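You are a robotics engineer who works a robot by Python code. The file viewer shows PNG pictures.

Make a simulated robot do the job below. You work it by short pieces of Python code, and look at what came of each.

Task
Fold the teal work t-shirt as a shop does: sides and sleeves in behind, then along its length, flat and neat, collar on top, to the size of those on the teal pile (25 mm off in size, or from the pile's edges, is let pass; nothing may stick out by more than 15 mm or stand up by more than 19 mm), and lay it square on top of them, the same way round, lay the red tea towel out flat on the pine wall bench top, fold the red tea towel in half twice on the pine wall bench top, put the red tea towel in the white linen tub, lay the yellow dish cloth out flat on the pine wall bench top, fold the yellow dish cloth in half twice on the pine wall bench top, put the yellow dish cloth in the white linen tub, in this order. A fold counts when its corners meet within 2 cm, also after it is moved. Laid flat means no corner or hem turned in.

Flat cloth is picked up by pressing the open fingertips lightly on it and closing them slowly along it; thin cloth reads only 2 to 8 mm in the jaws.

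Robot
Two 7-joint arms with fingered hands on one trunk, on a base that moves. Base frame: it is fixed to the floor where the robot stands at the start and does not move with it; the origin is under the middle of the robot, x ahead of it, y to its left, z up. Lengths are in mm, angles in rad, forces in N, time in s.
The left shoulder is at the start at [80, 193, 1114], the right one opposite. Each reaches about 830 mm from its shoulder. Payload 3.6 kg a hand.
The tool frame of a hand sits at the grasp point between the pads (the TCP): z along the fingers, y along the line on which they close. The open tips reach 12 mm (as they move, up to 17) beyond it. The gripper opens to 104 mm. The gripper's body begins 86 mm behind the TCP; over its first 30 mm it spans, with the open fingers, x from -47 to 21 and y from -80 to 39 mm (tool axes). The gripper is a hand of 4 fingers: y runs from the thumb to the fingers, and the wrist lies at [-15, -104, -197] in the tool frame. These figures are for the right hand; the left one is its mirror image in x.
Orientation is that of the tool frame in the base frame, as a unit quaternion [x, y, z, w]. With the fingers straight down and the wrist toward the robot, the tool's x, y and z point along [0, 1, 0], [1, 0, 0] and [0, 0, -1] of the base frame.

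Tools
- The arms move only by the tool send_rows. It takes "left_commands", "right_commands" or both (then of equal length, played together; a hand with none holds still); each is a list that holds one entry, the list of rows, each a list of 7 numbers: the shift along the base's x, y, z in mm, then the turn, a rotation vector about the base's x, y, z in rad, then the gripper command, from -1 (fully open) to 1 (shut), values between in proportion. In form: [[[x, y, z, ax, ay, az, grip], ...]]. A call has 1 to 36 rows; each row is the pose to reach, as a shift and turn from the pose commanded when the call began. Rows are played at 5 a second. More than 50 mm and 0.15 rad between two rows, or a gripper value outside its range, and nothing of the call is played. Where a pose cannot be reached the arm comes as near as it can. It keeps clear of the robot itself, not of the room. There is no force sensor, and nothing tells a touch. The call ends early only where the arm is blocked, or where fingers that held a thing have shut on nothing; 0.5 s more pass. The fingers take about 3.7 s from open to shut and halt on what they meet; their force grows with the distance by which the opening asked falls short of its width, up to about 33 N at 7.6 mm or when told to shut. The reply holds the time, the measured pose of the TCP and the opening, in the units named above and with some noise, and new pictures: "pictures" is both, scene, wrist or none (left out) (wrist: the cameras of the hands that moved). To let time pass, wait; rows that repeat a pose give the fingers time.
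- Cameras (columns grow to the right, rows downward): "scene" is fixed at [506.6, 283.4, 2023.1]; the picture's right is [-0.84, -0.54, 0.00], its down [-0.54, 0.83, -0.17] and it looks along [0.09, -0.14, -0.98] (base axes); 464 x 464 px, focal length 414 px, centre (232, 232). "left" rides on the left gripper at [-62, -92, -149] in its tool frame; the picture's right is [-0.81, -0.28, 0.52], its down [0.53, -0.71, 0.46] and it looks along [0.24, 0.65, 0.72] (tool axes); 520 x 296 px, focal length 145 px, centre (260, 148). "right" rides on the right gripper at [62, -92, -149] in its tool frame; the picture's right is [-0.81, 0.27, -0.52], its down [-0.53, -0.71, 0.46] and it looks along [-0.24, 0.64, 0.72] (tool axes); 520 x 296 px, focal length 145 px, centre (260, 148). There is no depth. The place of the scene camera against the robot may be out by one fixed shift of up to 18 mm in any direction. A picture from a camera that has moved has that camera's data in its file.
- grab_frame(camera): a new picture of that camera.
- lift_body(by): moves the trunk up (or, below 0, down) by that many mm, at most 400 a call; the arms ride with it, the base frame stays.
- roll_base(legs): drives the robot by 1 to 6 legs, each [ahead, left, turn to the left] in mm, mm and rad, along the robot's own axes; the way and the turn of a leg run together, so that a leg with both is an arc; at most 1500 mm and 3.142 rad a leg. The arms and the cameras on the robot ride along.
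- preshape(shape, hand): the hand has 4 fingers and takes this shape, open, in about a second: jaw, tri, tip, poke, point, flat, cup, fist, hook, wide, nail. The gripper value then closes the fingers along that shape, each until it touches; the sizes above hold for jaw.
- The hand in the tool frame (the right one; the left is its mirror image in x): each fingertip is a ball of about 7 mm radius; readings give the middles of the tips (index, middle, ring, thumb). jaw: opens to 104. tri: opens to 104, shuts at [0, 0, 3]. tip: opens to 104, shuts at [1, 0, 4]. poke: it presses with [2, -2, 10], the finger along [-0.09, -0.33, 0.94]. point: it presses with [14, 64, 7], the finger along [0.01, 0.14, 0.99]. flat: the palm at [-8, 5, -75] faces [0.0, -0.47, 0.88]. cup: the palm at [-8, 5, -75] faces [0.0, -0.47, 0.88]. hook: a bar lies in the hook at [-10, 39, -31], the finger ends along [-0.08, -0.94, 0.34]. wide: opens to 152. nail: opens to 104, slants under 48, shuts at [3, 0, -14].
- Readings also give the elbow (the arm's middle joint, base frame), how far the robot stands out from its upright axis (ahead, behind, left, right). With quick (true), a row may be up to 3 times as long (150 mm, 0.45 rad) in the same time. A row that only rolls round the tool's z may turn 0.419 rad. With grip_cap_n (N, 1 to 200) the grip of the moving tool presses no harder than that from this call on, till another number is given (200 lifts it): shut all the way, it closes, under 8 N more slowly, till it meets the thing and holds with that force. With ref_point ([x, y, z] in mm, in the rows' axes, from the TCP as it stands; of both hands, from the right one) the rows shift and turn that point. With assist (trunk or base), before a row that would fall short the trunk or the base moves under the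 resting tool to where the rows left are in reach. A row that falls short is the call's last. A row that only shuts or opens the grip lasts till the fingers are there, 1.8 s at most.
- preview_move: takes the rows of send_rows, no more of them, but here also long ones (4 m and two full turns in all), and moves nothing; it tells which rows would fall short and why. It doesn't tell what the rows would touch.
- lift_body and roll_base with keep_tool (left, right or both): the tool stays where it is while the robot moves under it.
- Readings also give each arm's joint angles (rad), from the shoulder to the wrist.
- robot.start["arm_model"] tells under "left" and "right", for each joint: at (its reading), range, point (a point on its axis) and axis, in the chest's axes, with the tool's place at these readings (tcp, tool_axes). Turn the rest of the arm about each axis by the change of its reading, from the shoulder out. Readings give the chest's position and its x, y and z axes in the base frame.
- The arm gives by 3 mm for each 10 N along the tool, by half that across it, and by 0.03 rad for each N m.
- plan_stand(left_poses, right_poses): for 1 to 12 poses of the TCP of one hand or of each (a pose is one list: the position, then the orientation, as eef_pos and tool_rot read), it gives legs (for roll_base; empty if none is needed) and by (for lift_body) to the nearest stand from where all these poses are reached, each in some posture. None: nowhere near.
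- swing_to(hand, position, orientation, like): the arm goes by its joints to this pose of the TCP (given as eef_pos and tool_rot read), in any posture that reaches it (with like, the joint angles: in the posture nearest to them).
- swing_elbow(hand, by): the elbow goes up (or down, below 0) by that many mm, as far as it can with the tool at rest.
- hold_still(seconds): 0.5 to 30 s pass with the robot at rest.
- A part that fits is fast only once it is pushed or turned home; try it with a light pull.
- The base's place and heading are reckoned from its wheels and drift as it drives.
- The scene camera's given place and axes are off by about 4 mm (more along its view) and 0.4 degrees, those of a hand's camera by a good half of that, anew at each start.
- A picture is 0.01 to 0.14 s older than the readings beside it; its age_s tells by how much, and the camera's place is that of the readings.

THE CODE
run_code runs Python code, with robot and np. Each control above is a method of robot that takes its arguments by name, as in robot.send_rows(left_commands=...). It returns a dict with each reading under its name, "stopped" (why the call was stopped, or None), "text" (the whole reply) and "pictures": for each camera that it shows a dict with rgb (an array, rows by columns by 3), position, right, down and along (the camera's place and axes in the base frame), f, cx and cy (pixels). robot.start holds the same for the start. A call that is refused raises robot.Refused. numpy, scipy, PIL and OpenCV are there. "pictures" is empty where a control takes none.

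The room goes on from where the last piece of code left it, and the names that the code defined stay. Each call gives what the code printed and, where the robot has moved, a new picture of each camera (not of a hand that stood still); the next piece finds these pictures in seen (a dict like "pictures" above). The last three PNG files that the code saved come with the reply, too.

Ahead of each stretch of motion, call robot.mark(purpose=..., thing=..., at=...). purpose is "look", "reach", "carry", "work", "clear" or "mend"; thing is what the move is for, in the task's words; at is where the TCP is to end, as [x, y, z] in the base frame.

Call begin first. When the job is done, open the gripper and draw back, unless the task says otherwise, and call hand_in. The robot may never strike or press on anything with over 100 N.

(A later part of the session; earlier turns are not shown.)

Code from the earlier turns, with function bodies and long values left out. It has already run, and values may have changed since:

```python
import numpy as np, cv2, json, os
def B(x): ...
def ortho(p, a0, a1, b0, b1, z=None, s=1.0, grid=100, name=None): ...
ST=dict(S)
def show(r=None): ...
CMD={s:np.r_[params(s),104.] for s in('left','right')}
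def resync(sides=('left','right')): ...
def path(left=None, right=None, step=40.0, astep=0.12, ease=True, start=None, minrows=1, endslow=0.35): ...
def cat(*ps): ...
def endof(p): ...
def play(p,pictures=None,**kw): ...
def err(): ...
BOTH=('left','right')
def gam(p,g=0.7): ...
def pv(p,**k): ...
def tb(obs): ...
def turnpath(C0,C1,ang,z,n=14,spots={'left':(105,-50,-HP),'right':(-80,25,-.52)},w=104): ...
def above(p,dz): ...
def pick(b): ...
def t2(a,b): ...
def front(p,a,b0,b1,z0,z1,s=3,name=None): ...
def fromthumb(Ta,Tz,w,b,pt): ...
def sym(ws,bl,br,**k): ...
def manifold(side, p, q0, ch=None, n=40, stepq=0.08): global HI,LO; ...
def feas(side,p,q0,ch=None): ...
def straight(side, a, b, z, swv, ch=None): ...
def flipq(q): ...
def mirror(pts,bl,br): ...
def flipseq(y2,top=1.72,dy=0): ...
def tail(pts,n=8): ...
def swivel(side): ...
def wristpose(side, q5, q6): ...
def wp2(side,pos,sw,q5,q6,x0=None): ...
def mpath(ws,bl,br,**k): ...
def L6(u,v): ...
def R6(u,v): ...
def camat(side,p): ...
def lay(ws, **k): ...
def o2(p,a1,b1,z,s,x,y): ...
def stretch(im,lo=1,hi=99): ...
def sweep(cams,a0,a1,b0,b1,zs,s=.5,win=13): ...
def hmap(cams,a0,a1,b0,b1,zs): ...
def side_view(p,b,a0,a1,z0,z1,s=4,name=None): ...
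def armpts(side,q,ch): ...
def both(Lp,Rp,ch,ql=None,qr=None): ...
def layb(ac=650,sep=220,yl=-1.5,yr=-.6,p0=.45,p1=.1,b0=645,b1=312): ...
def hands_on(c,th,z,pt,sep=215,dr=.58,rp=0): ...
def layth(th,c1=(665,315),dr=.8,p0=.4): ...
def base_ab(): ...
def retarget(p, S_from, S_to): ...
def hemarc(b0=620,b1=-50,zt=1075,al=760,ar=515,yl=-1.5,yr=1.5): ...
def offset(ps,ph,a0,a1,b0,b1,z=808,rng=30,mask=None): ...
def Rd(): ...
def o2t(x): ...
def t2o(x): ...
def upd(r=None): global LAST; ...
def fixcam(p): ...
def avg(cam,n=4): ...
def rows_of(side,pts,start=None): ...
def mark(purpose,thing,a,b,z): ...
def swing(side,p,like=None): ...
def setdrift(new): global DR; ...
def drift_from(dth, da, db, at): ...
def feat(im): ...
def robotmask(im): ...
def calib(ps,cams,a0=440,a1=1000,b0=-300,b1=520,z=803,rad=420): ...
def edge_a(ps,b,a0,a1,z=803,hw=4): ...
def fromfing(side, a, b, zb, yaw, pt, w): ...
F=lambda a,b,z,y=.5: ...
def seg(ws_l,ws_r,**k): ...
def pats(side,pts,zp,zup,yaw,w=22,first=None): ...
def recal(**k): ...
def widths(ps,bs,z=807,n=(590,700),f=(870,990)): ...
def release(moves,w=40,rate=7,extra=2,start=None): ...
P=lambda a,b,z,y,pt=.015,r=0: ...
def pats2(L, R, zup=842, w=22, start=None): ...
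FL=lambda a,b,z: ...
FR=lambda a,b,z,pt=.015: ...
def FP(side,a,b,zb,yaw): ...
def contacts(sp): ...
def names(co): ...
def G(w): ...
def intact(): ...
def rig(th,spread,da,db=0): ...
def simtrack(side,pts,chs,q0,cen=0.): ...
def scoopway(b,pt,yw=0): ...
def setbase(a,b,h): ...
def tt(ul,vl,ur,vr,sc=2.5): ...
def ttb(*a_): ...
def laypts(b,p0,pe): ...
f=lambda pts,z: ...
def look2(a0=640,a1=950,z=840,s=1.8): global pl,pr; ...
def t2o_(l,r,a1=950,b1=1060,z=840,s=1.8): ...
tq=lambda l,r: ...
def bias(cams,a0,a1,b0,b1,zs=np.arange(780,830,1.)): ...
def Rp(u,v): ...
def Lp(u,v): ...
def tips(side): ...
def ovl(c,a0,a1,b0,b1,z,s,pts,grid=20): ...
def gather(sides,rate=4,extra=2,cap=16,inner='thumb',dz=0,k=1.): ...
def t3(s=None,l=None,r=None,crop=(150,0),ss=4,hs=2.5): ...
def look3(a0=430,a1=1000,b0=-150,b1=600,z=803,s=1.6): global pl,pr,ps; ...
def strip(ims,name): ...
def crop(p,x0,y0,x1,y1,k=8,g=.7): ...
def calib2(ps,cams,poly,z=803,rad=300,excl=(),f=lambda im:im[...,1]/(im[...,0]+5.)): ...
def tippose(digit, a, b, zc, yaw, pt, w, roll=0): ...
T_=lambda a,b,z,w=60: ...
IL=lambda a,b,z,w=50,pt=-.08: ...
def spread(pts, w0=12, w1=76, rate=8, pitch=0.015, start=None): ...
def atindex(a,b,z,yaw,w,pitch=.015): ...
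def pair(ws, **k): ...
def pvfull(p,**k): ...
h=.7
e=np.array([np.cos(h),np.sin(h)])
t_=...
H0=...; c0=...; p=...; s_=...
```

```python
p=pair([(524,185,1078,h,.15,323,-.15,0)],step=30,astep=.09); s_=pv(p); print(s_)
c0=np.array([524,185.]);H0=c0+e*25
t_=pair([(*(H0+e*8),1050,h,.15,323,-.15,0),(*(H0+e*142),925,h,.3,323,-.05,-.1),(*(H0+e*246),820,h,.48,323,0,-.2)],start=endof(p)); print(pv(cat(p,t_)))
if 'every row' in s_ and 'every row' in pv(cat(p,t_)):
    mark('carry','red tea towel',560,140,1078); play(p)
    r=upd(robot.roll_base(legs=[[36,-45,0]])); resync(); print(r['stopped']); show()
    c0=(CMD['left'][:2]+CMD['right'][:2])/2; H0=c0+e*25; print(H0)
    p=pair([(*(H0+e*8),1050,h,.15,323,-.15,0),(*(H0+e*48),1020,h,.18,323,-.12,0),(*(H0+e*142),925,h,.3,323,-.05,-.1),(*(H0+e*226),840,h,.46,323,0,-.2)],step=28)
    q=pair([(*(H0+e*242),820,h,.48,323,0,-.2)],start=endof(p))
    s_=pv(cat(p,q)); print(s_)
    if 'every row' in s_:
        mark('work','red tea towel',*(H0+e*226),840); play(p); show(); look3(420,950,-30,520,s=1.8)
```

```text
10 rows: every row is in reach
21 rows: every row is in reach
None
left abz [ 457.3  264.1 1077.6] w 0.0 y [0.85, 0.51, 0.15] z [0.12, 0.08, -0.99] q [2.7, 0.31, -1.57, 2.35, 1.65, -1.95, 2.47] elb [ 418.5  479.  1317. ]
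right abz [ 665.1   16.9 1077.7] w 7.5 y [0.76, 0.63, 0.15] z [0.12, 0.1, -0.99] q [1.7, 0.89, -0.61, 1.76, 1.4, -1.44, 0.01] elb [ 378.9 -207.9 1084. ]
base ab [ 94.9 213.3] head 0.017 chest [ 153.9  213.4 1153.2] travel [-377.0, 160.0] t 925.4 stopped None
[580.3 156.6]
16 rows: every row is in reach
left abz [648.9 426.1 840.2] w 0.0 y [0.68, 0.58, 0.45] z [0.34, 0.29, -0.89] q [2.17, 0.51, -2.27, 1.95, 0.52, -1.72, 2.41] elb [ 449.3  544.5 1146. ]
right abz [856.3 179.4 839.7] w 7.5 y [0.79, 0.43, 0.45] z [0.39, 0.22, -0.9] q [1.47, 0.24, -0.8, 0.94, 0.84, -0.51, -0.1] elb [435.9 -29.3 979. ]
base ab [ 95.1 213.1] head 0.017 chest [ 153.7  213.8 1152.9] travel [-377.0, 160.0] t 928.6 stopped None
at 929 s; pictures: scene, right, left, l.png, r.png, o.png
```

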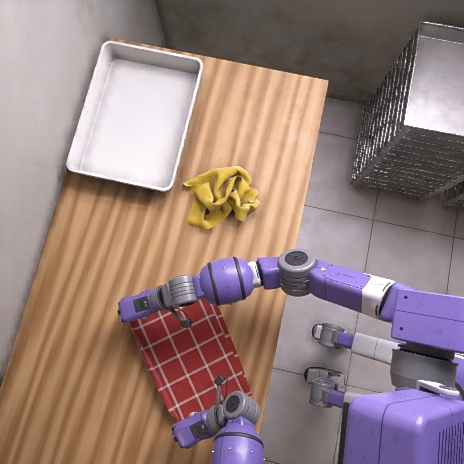

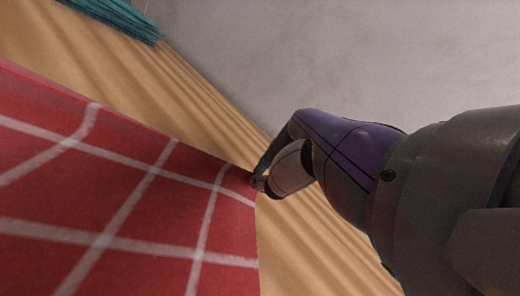

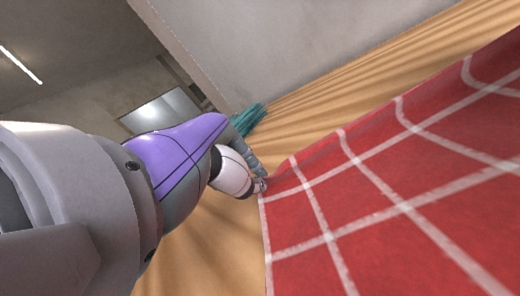

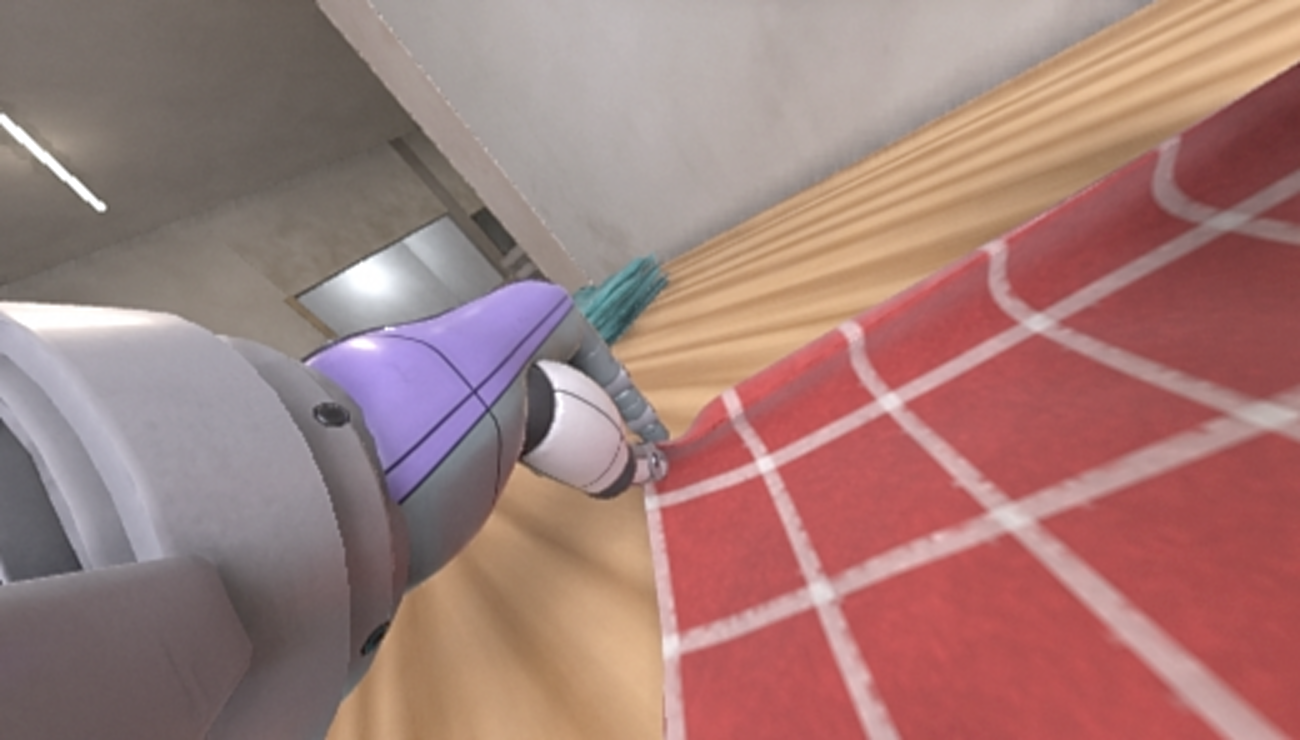

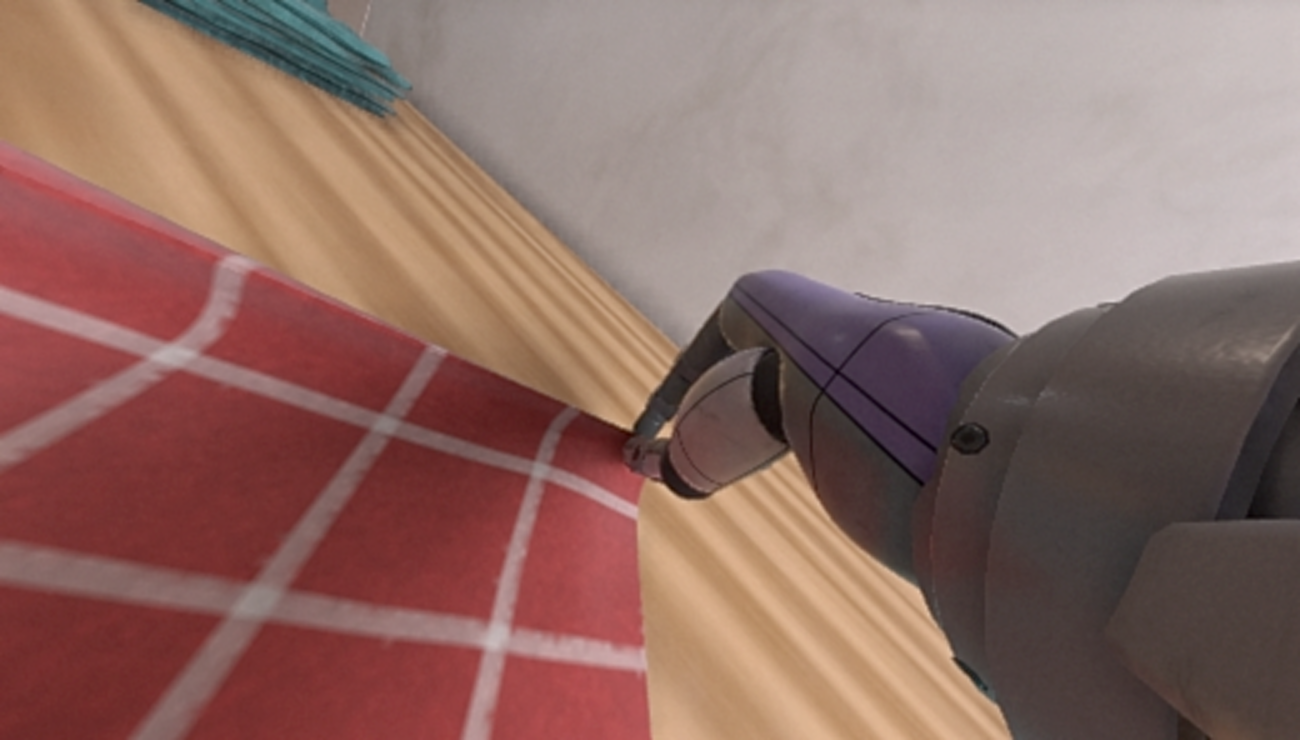

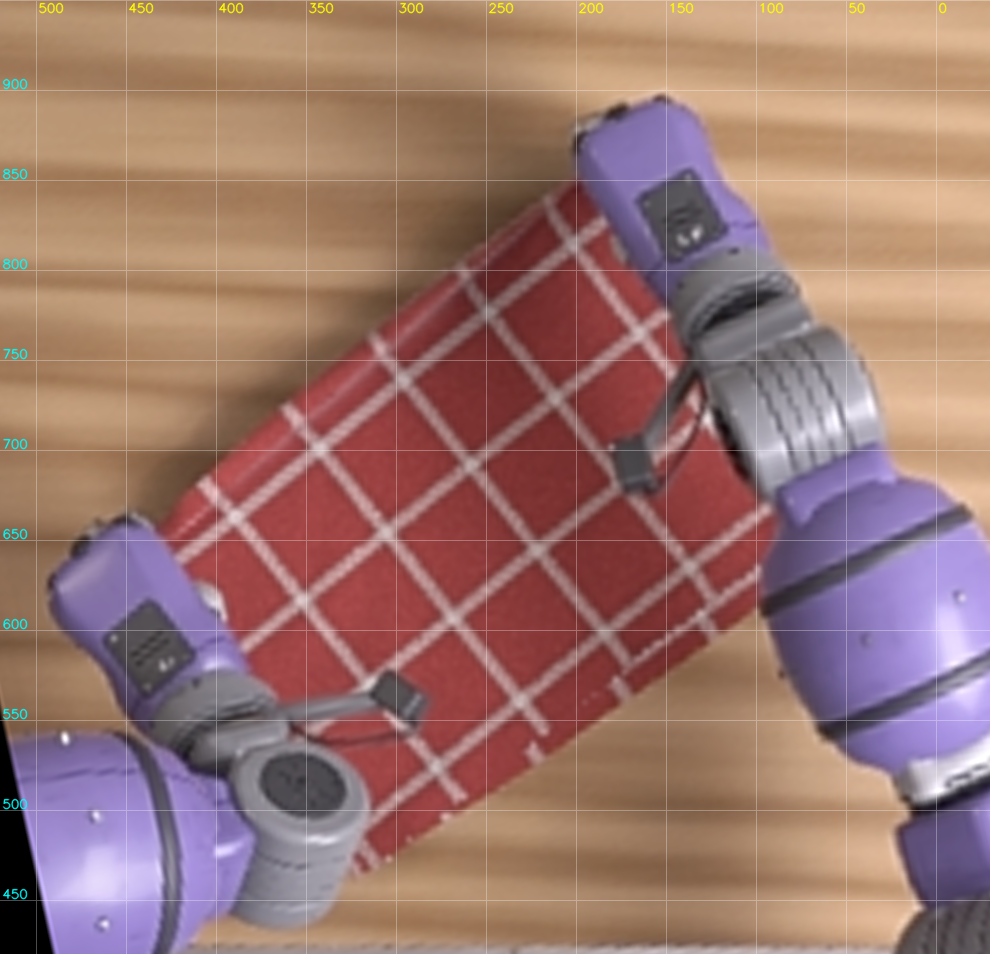

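```python
q=pair([(*(H0+e*240),821,h,.48,323,0,-.2)],step=14)
st=endof(q)
rl=release({s:dict(a=st[s][0]+4*np.cos(st[s][3]),b=st[s][1]+4*np.sin(st[s][3]),z=833) for s in BOTH},w=44,rate=9,extra=1,start=st)
C=H0+e*122; h2=h-np.pi/2
u=pair([(*(H0+e*228),870,h,.4,323,0,-.2,44),(*(C+e*40),925,.2,.15,310,0,0,44),(*(C-60*np.array([np.cos(h2),np.sin(h2)])),930,h2+.15,0,290,0,0,44)],start=endof(rl),step=40,astep=.13)
s_=pv(cat(q,rl,u)); print(s_)
if 'every row' in s_:
    play(cat(q,rl)); mark('clear','red tea towel',*C,930); play(u); show(); look3(420,950,-30,520,s=1.8)
```

```text
25 rows: every row is in reach
left abz [730.  389.4 930. ] w 41.6 y [0.75, -0.66, 0.0] z [-0.0, -0.0, -1.0] q [2.3, 0.74, -1.96, 1.39, 1.9, -0.72, -0.2] elb [ 410.   601.7 1183. ]
right abz [539.  172.6 930.3] w 43.7 y [0.75, -0.66, 0.0] z [0.0, -0.0, -1.0] q [2.11, 0.36, -1.65, 2.11, 1.13, -2.01, 2.4] elb [ 477.3  -57.2 1147. ]
base ab [ 94.9 213.1] head 0.017 chest [ 153.4  213.7 1153.5] travel [-377.0, 160.0] t 934.6 stopped None
at 935 s; pictures: scene, right, left, l.png, r.png, o.png
```

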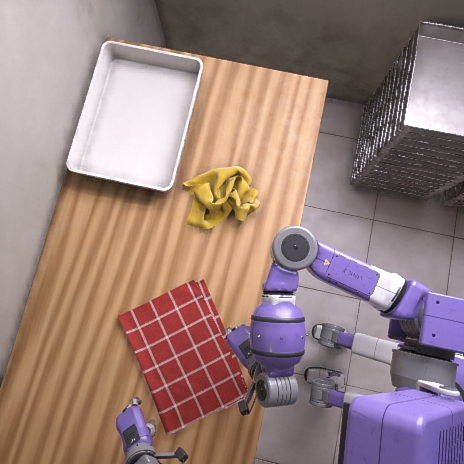

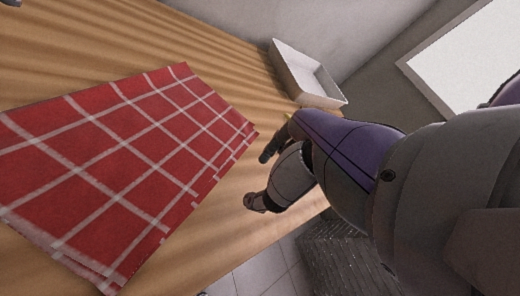

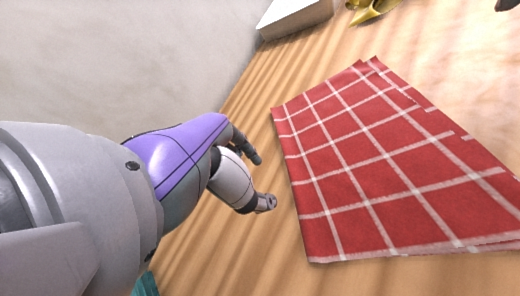

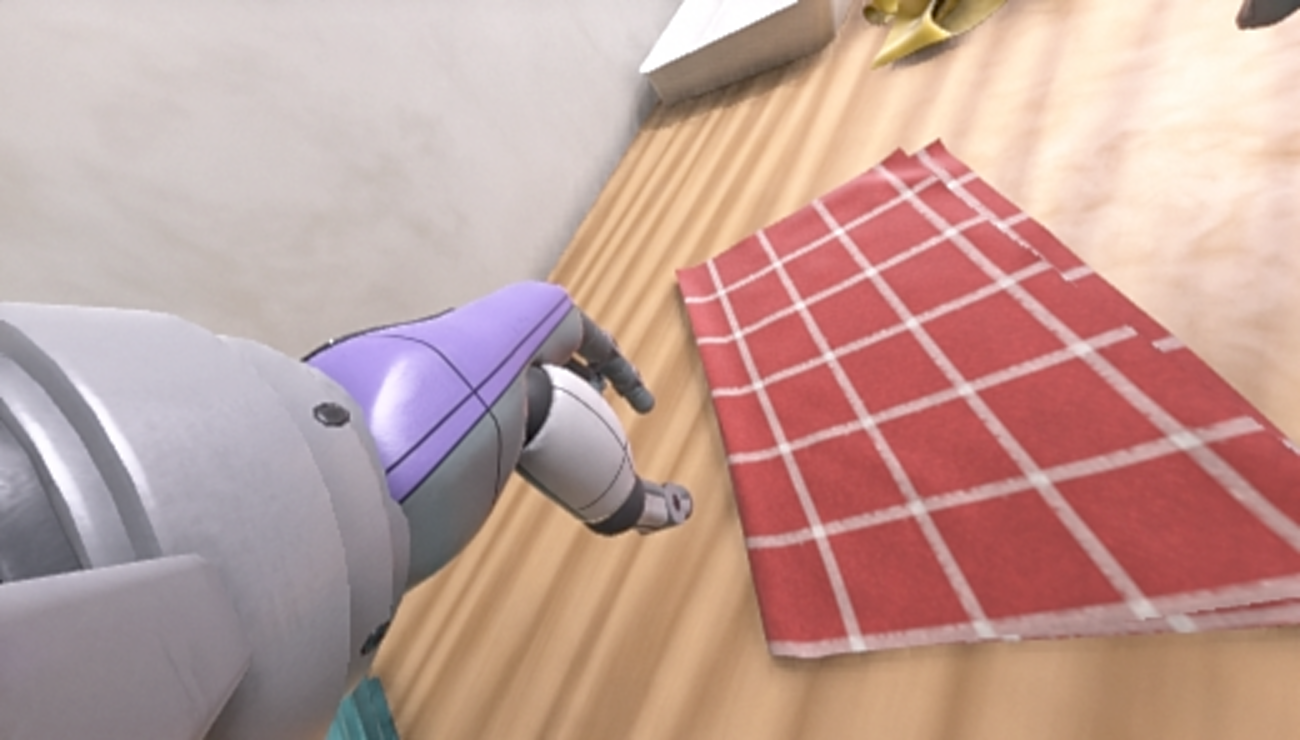

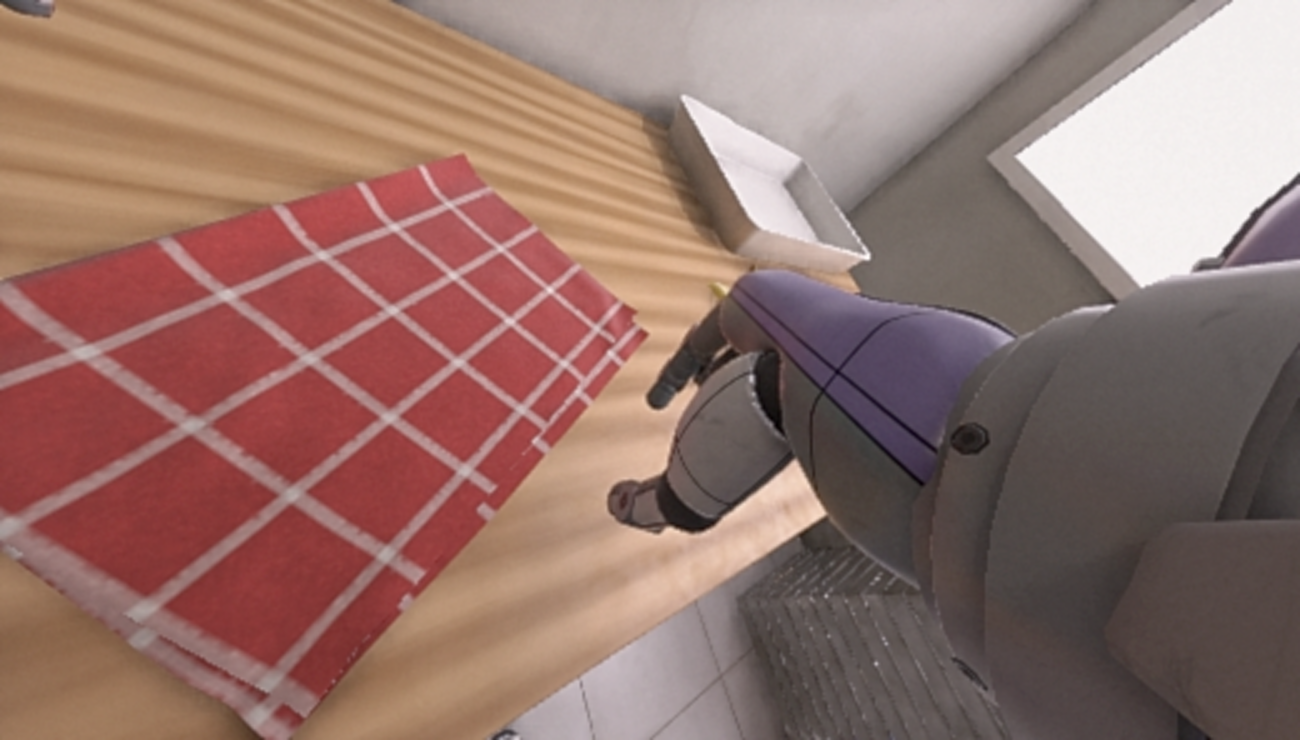

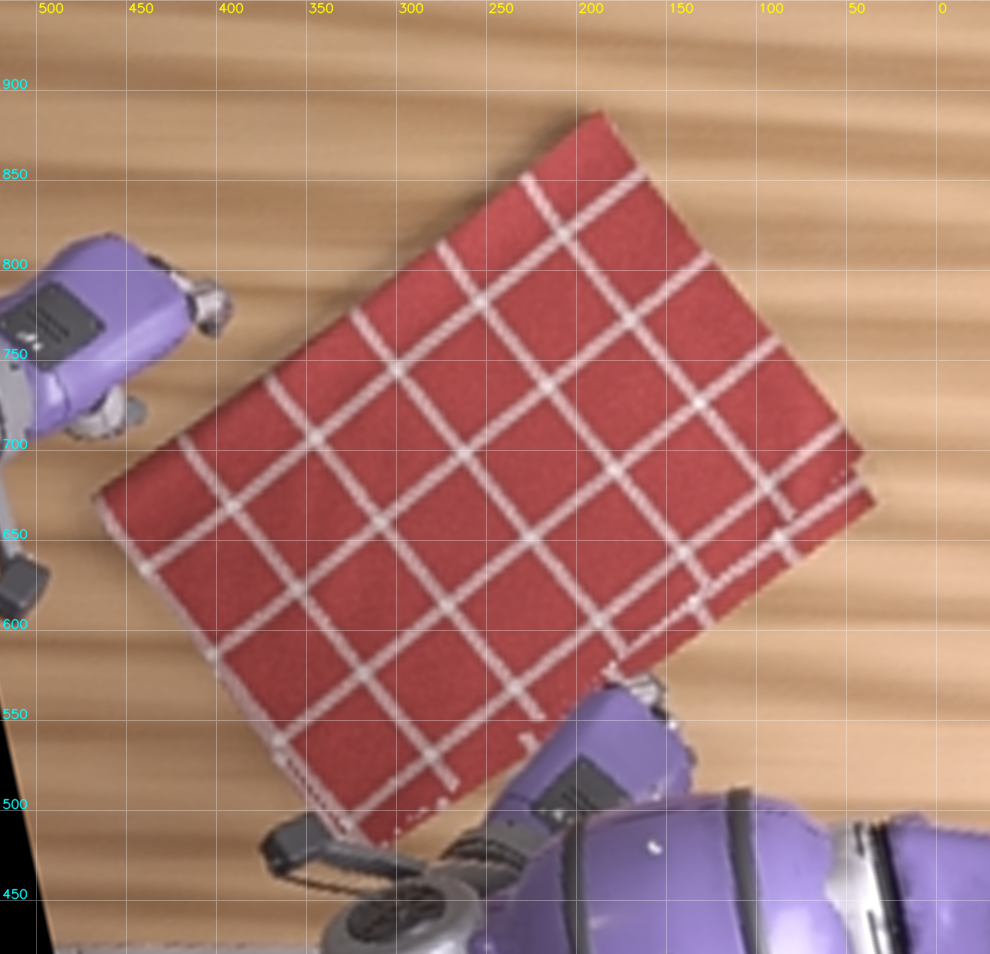

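```python
p=path(right=[tippose('index',650,85,880,-.75,-.1,44),tippose('index',706,50,842,-.8,-.2,44)],step=36)
s_=pv(p); print(s_)
if 'every row' in s_:
    mark('mend','red tea towel',*p['right'][-1][:3]); play(p); show()
    ps=avg('scene',6);pl=avg('left',6);pr=avg('right',8)
    d_=calib2(ps,[pl,pr],[(660,430),(860,190),(720,80),(540,300)],z=805,rad=330,excl=[(750,420,70),(620,160,90)])
    strip([ortho(gam(c,.7),640,800,0,140,z=804,s=5,grid=20) for c in (pr,ps)],'a.png'); print(tips('right'))
```

```text
8 rows: every row is in reach
left abz [730.2 390.  930. ] w 41.6 y [0.75, -0.66, 0.0] z [-0.0, -0.0, -1.0] q [2.29, 0.74, -1.96, 1.39, 1.9, -0.71, -0.2] elb [ 410.   601.7 1184. ]
right abz [687.   69.6 851.2] w 43.7 y [0.68, -0.7, -0.2] z [-0.14, 0.14, -0.98] q [2.1, 0.55, -1.84, 1.53, 1.15, -1.43, 1.88] elb [ 456.5 -111.8 1140. ]
base ab [ 95.1 213.1] head 0.017 chest [ 153.2  213.8 1155.5] travel [-377.0, 160.0] t 936.5 stopped None
drift [0.01, 3.244, 1.902] fit 0.732 2
[[706.3, 50.3, 842.4], [665.8, 90.7, 854.0]]
at 937 s; pictures: scene, right, a.png
```

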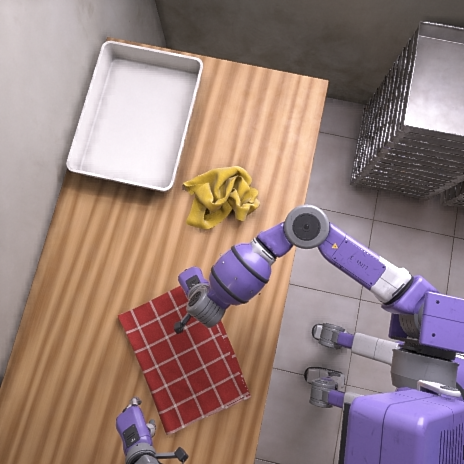

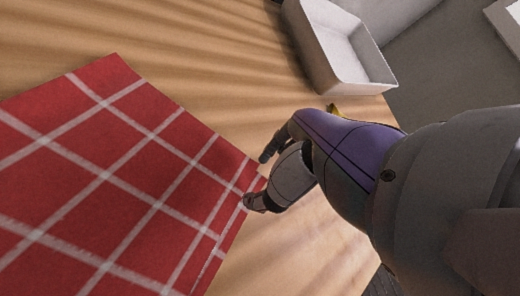

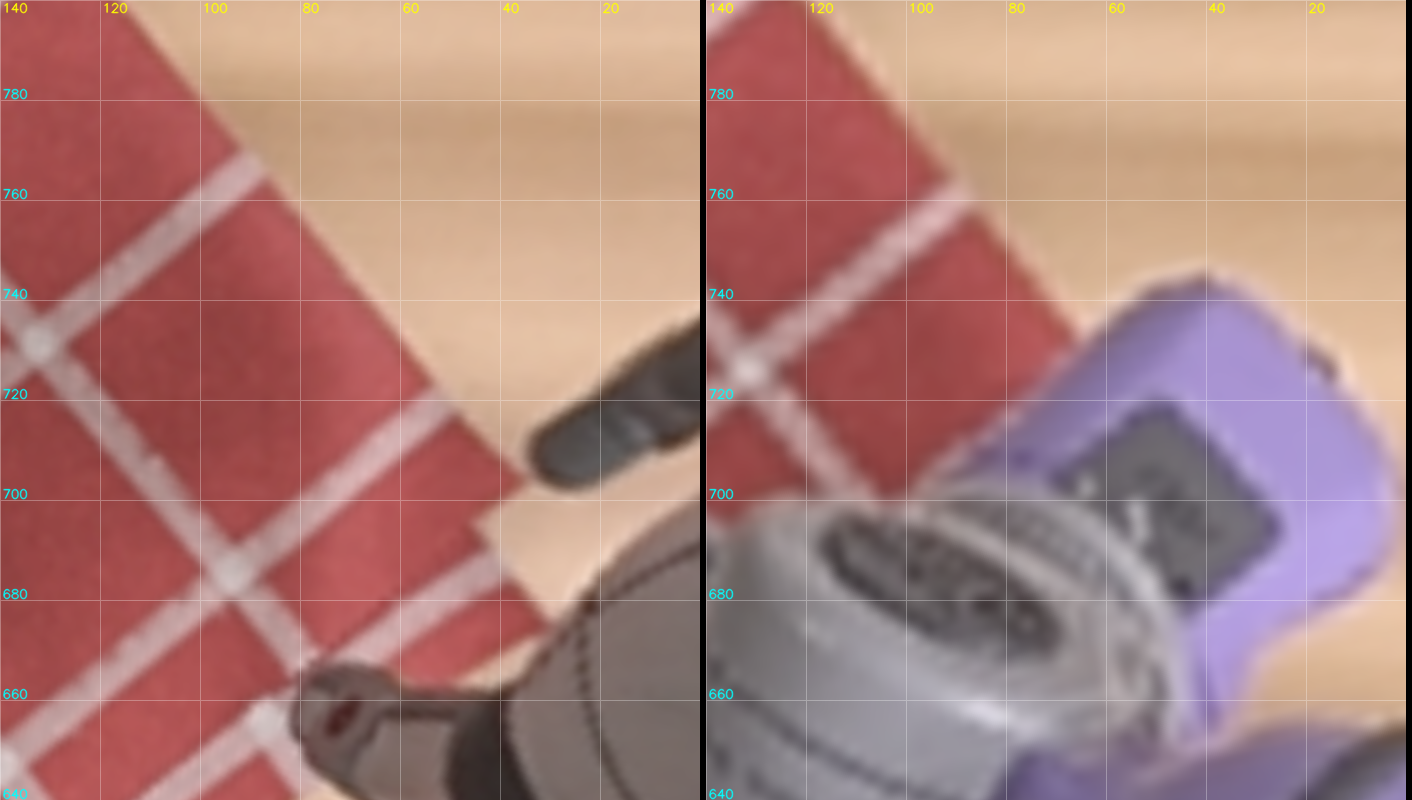

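```python
e_=np.array([.761,.649]);n_=np.array([-.649,.761]);c_=np.array([704,35.])+12*e_+4*n_
I_=lambda x,z:tippose('index',x[0],x[1],z,-.8,-.2,44)
p1=path(right=[I_(c_,820),I_(c_,807)],step=16)
p2=path(right=[I_(c_-14*e_+2.5*n_,807),I_(c_-27*e_+6*n_,807)],start=endof(p1),step=6,ease=False)
p3=path(right=[I_(c_-27*e_+6*n_,845)],start=endof(p2),step=25)
s_=pv(cat(p1,p2,p3)); print(s_)
if 'every row' in s_:
    mark('mend','red tea towel',*p2['right'][-1][:3]); play(p1); print(tips('right')); play(p2); print(tips('right')); play(p3)
    ps=avg('scene',6);pl=avg('left',6);pr=avg('right',8)
    strip([ortho(gam(pr,.7),620,800,0,160,z=804,s=4,grid=20),ortho(gam(ps,.8),420,920,0,500,z=805,s=1.6,grid=50)],'a.png')
```

```text
12 rows: every row is in reach
[[711.2, 45.7, 809.2], [670.7, 86.1, 820.6]]
[[686.8, 34.4, 809.2], [646.1, 74.6, 820.6]]
at 940 s; pictures: scene, right, a.png
```

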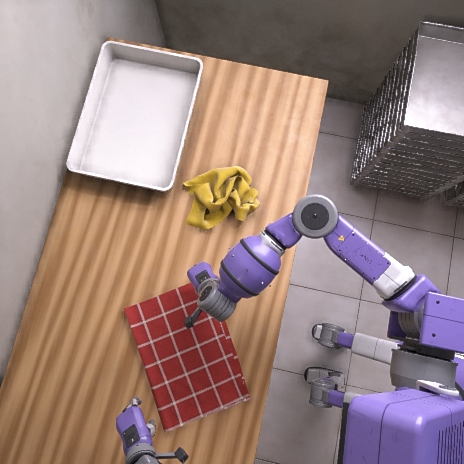

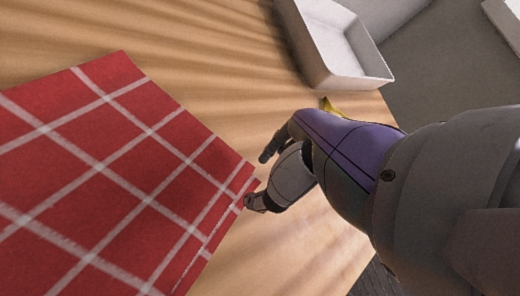

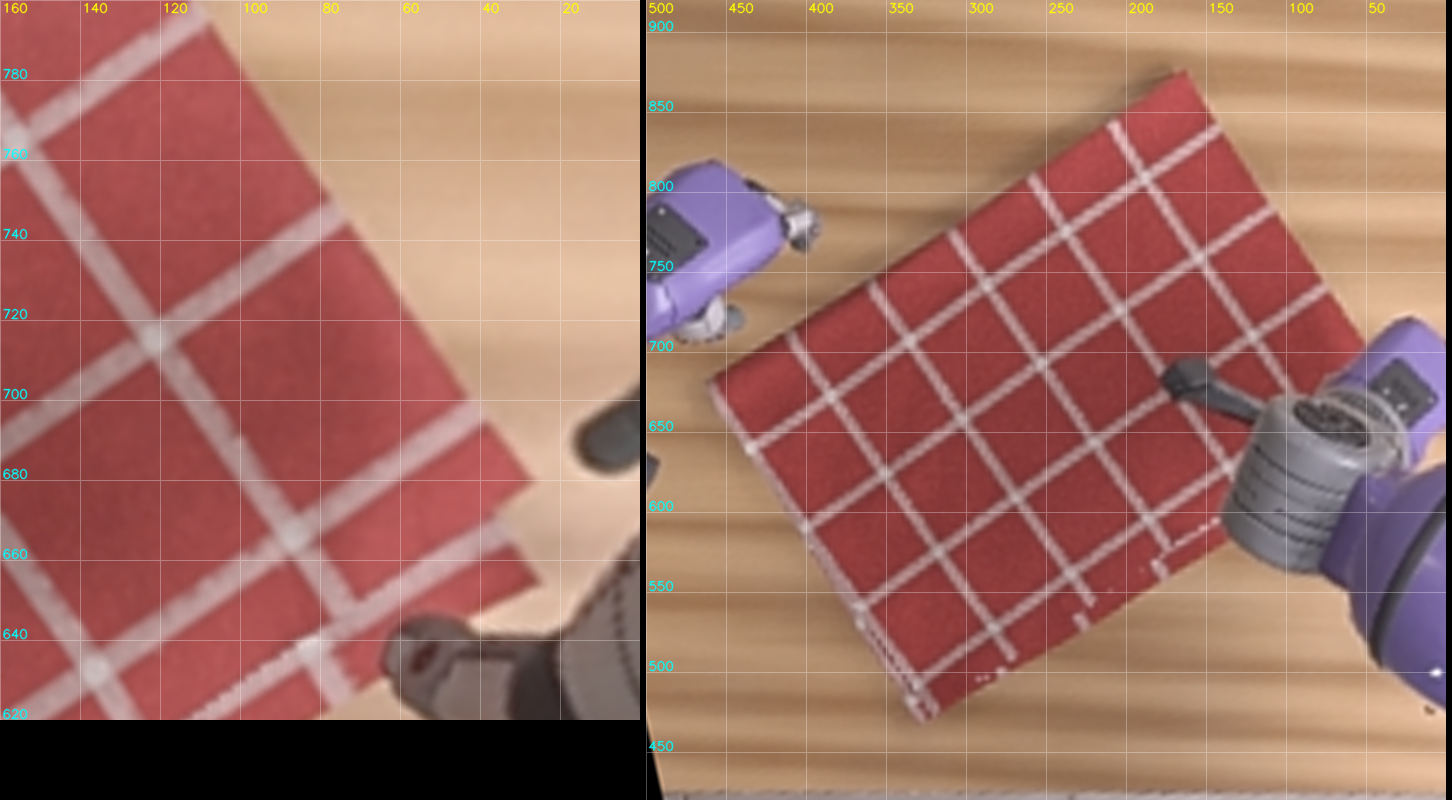

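```python
K=np.array([680,26.]);e_=np.array([.81,.586]);n_=np.array([-.586,.81]);c_=K+26.7*e_+3.5*n_
p=path(right=[(690,45,862,-.1,-.08,0,34),(*c_,838,.626,-.015,0,28)],step=30,astep=.145)
s_=pv(p); print(s_)
if 'every row' in s_:
    mark('mend','red tea towel',*c_,838); play(p); err(); print(tips('right'))
    pr=avg('right',8); print(B(pr['position']))
    strip([ortho(gam(pr,.7),630,770,-10,130,z=803.5,s=6,grid=20)],'a.png')
```

```text
12 rows: every row is in reach
left cmd [730.7 390.  930. ] [-0.72, 0.0, 0.0] err [-0.7 -0.1 -0.2] [0.005, 0.002, -0.004] w 41.6 tips [[0.2, 29.2, 4.3], [9.3, -2.2, -47.8], [25.0, -6.4, -55.7], [0.2, -29.9, 3.1]]
right cmd [699.6  44.5 838. ] [0.63, -0.02, 0.0] err [-0.4  0.7 -0.1] [-0.0, 0.0, -0.001] w 30.7 tips [[1.0, 21.5, 3.4], [-8.0, -3.9, -46.7], [-25.3, -7.6, -56.1], [-0.1, -21.7, 3.0]]
[[716.0, 58.6, 834.2], [681.6, 32.4, 835.2]]
[589.6  41.6 988.1]
at 943 s; pictures: scene, right, a.png
```

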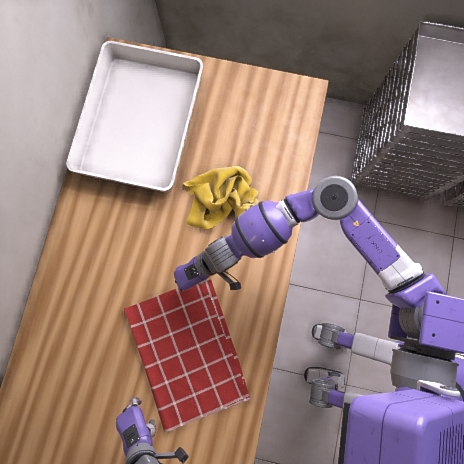

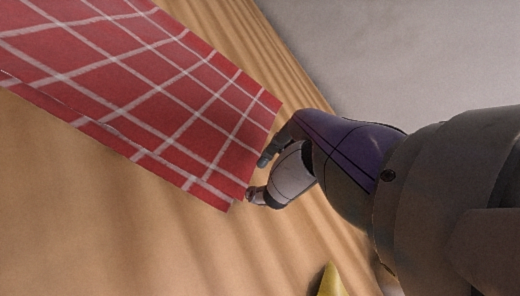

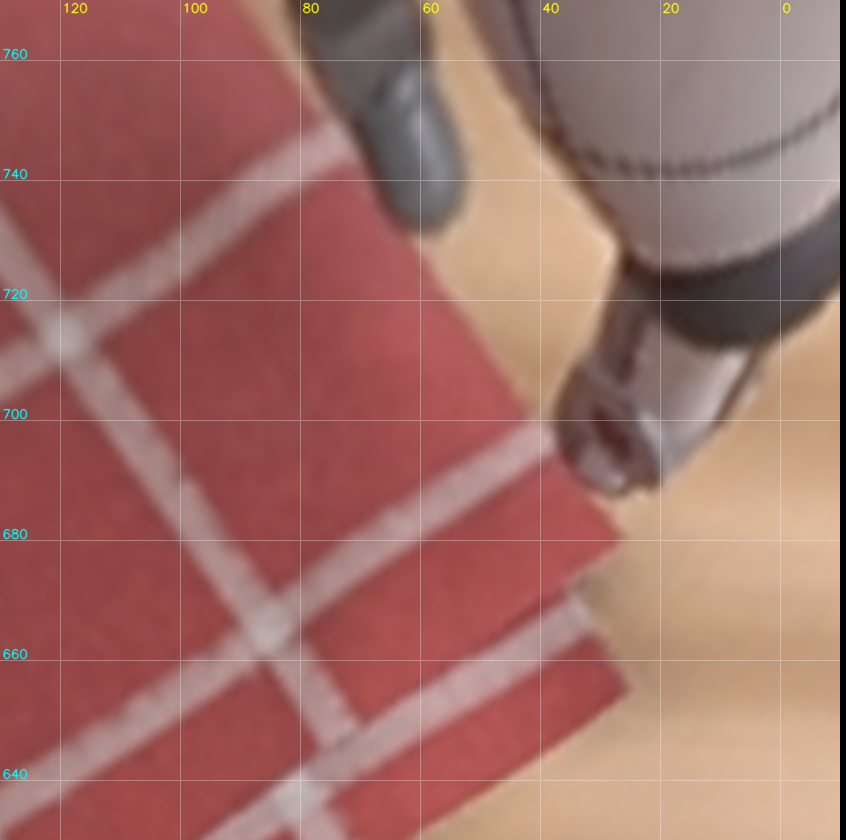

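```python
c2=c_-1.4*n_+.6*e_
p=path(right=[(*c2,820,.6,.003,0,28),(*c2,810.2)],step=16)
mark('mend','red tea towel',*c2,811); play(p); print(tips('right'))
gather(['right'],rate=4,extra=2,cap=12,inner='index',dz=-.8); print(ST['right_gripper_width'],CMD['right'])
c3=CMD['right'][:2].copy()
p=path(right=[(*(c3+3*e_+2*n_),830),(*(c3+8*e_+8*n_),868,.62,-.1)],step=20); play(p); show(); look3(420,950,-30,520,s=1.8)
```

```text
[[716.7, 56.2, 808.4], [683.9, 32.9, 809.5]]
8.8 [711.6  51.  809.4   0.6   0.    0.    0. ]
STOPPED stopped in row 5 (right hand): the held thing left the tool; the commanded pose is now the measured one
time_s: 947.6
left_eef_pos: [581.8, 571.2, 930.0]
left_tool_rot: [0.853, 0.522, -0.001, 0.002]
left_gripper_width: 41.6
left_shape: tip
left_fingertips: [[0.2, 29.2, 4.3], [9.3, -2.2, -47.8], [25.0, -6.4, -55.7], [0.2, -29.9, 3.1]]
left_joint angles: [2.302, 0.745, -1.962, 1.395, 1.895, -0.717, -0.201]
left_elbow: [219.0, 699.0, 1183.0]
right_eef_pos: [644.9, 249.6, 867.8]
right_tool_rot: [0.345, 0.937, -0.043, -0.016]
right_gripper_width: 0.0
right_shape: tip
right_fingertips: [[2.0, 5.6, 4.1], [-9.3, -3.3, -48.4], [-25.5, -7.5, -56.1], [0.6, -4.0, 3.2]]
right_joint angles: [2.162, 0.737, -1.901, 1.473, 1.564, -0.745, 0.161]
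right_elbow: [422.1, -40.0, 1150.0]
right joints allow a turn about the tool's z of: [2.443, -1.047]
trunk travel left (down, up): [-376.0, 160.0]
robot x, y, heading: [8.5, 245.7, 0.262]
stands out: [690.0, 270.0, 460.0, 460.0]
chest position: [65.2, 260.6, 1152.6]
chest axes: [[0.8368, 0.2225, -0.5002], [-0.257, 0.9664, -0.0001], [0.4834, 0.1286, 0.8659]]
stopped in row 5 (right hand): the held thing left the tool; the commanded pose is now the measured one
left abz [730.  390.1 930. ] w 41.6 y [0.75, -0.66, 0.0] z [-0.0, -0.0, -1.0] q [2.3, 0.74, -1.96, 1.4, 1.9, -0.72, -0.2] elb [ 409.  602. 1183.]
right abz [713.3  62.8 867.8] w 0.0 y [0.81, 0.58, -0.09] z [-0.07, -0.05, -1.0] q [2.16, 0.74, -1.9, 1.47, 1.56, -0.74, 0.16] elb [ 427.  -164.2 1150. ]
base ab [ 95.  213.2] head 0.017 chest [ 153.6  213.9 1152.6] travel [-376.0, 160.0] t 947.6 stopped stopped in row 5 (right hand): the held thing left the tool; the commanded pose is now the measured one
at 948 s; pictures: scene, right, l.png, r.png, o.png
```

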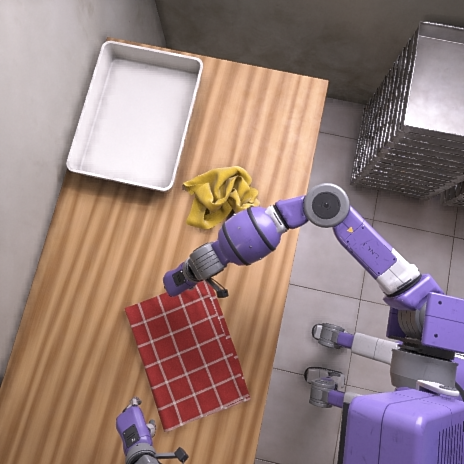

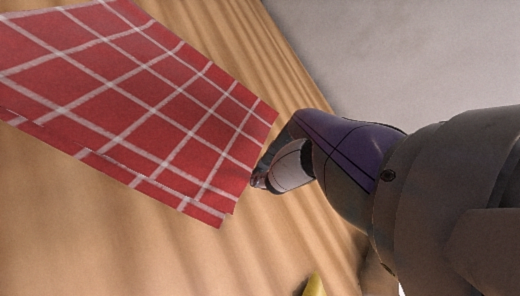

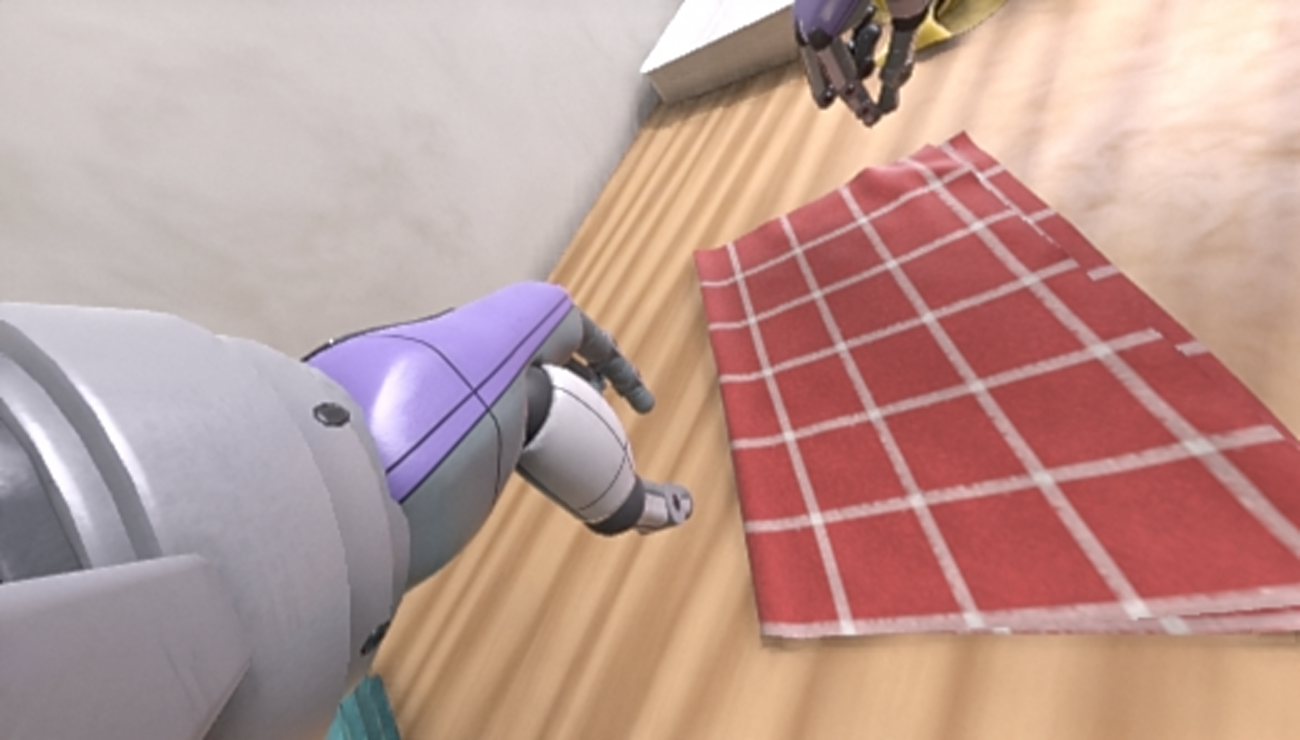

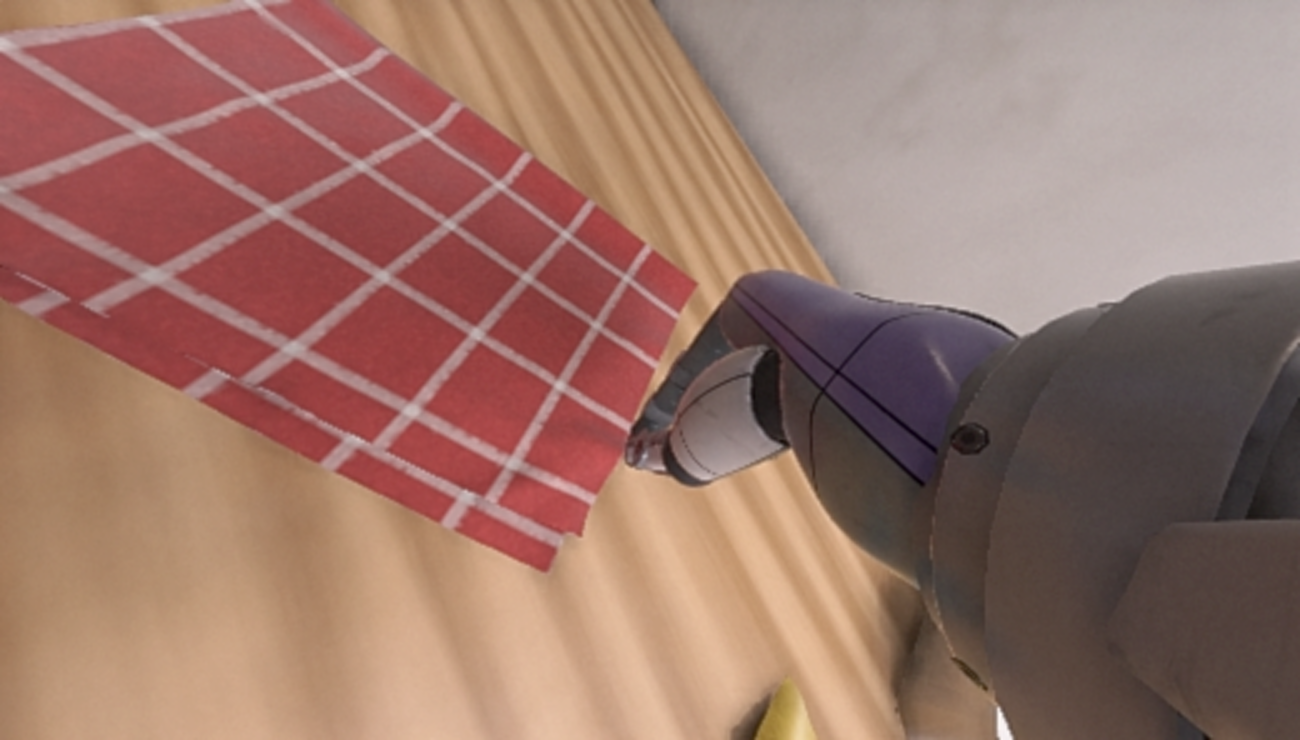

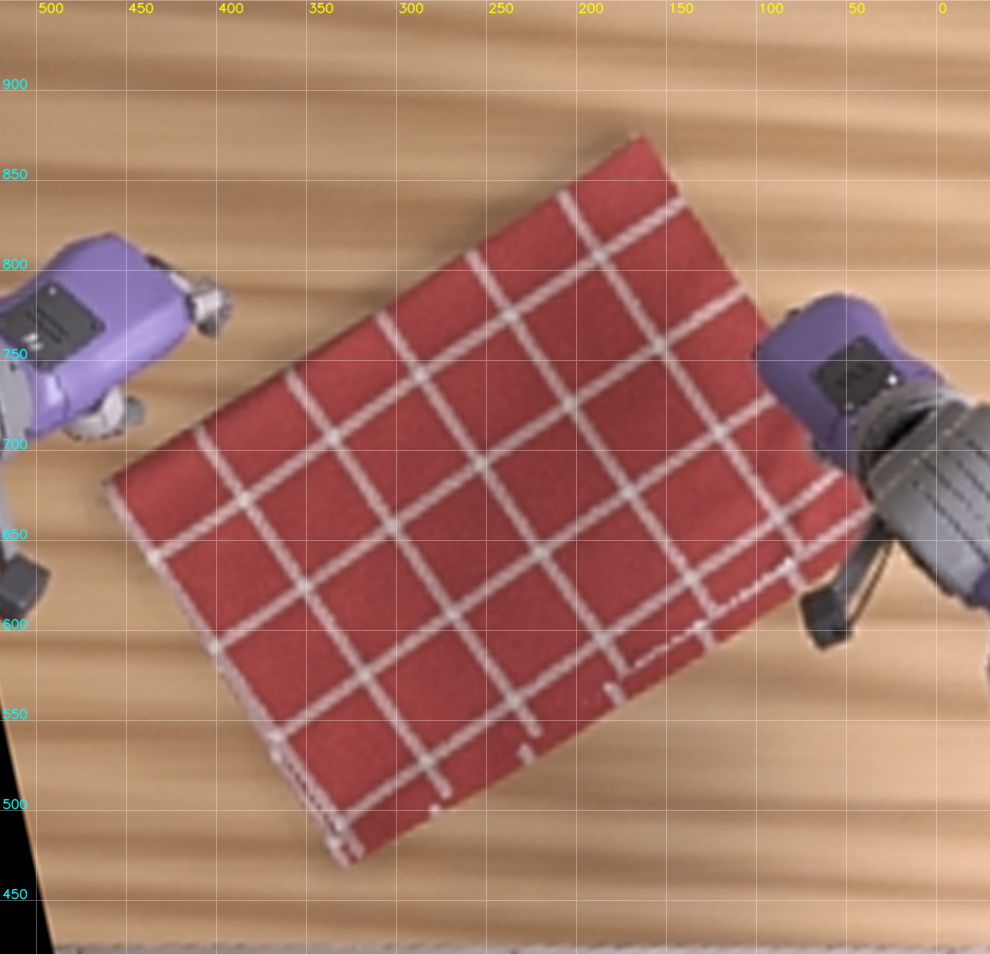

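```python
pr=avg('right',8); pl=avg('left',8); print(B(pr['position']))
strip([ortho(gam(c,.7),630,790,0,130,z=803.5,s=5,grid=20) for c in (pr,pl)],'a.png')
```

```text
[ 613.8   66.6 1024.6]
at 948 s; pictures: a.png
```

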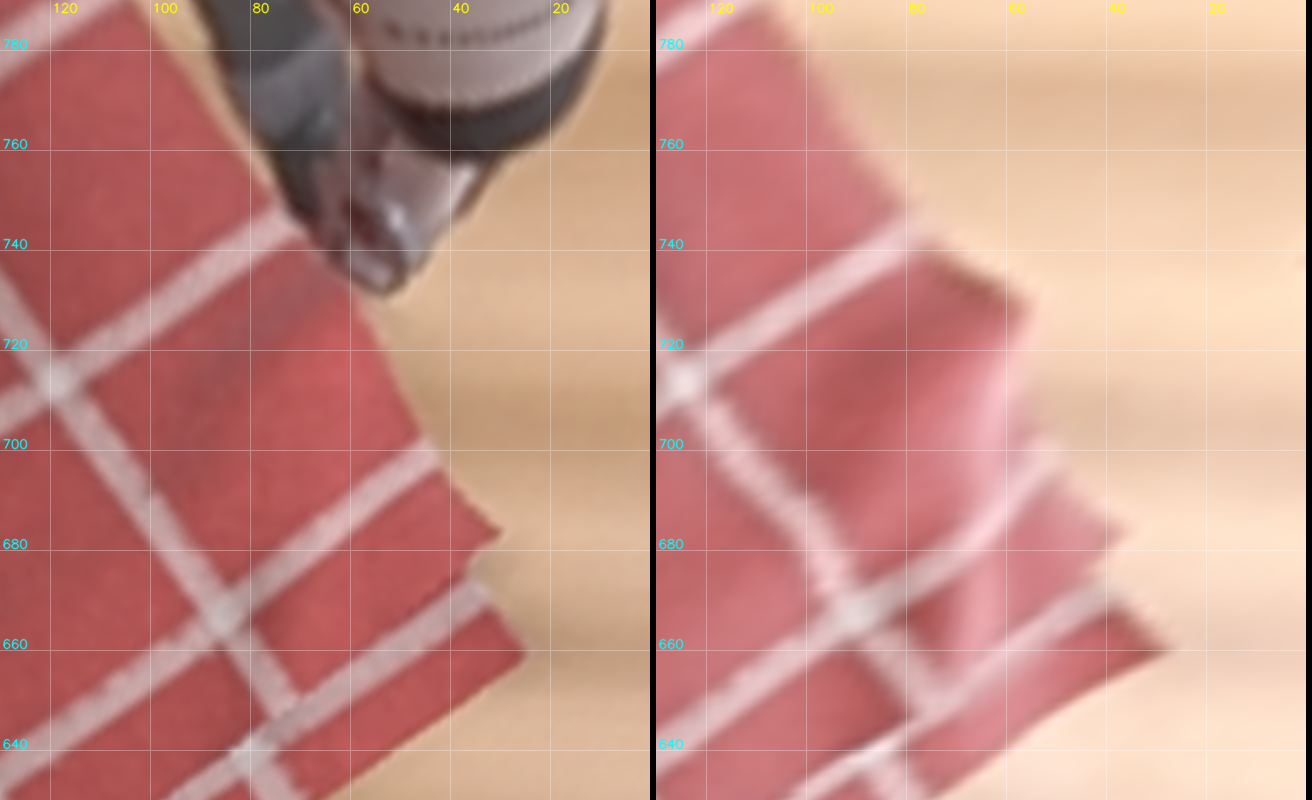

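```python
resync(['right']); CMD['right'][6]=0
T_=lambda a,b,z,w,pt,y=.9:tippose('thumb',a,b,z,y,pt,w)
p=path(right=[T_(690,42,858,45,0,.75),T_(684,34,828,76,.06)],step=12,minrows=9)
s_=pv(p); print(s_)
if 'every row' in s_:
    mark('mend','red tea towel',*p['right'][-1][:3]); play(p); print(tips('right'),ST['right_gripper_width'])
    pr=avg('right',8)
    strip([ortho(gam(pr,.7),640,760,0,120,z=803.5,s=7,grid=20)],'a.png')
```

```text
9 rows: every row is in reach
[[738.9, 104.2, 831.9], [682.4, 34.1, 827.7]] 74.1
at 950 s; pictures: scene, right, a.png
```

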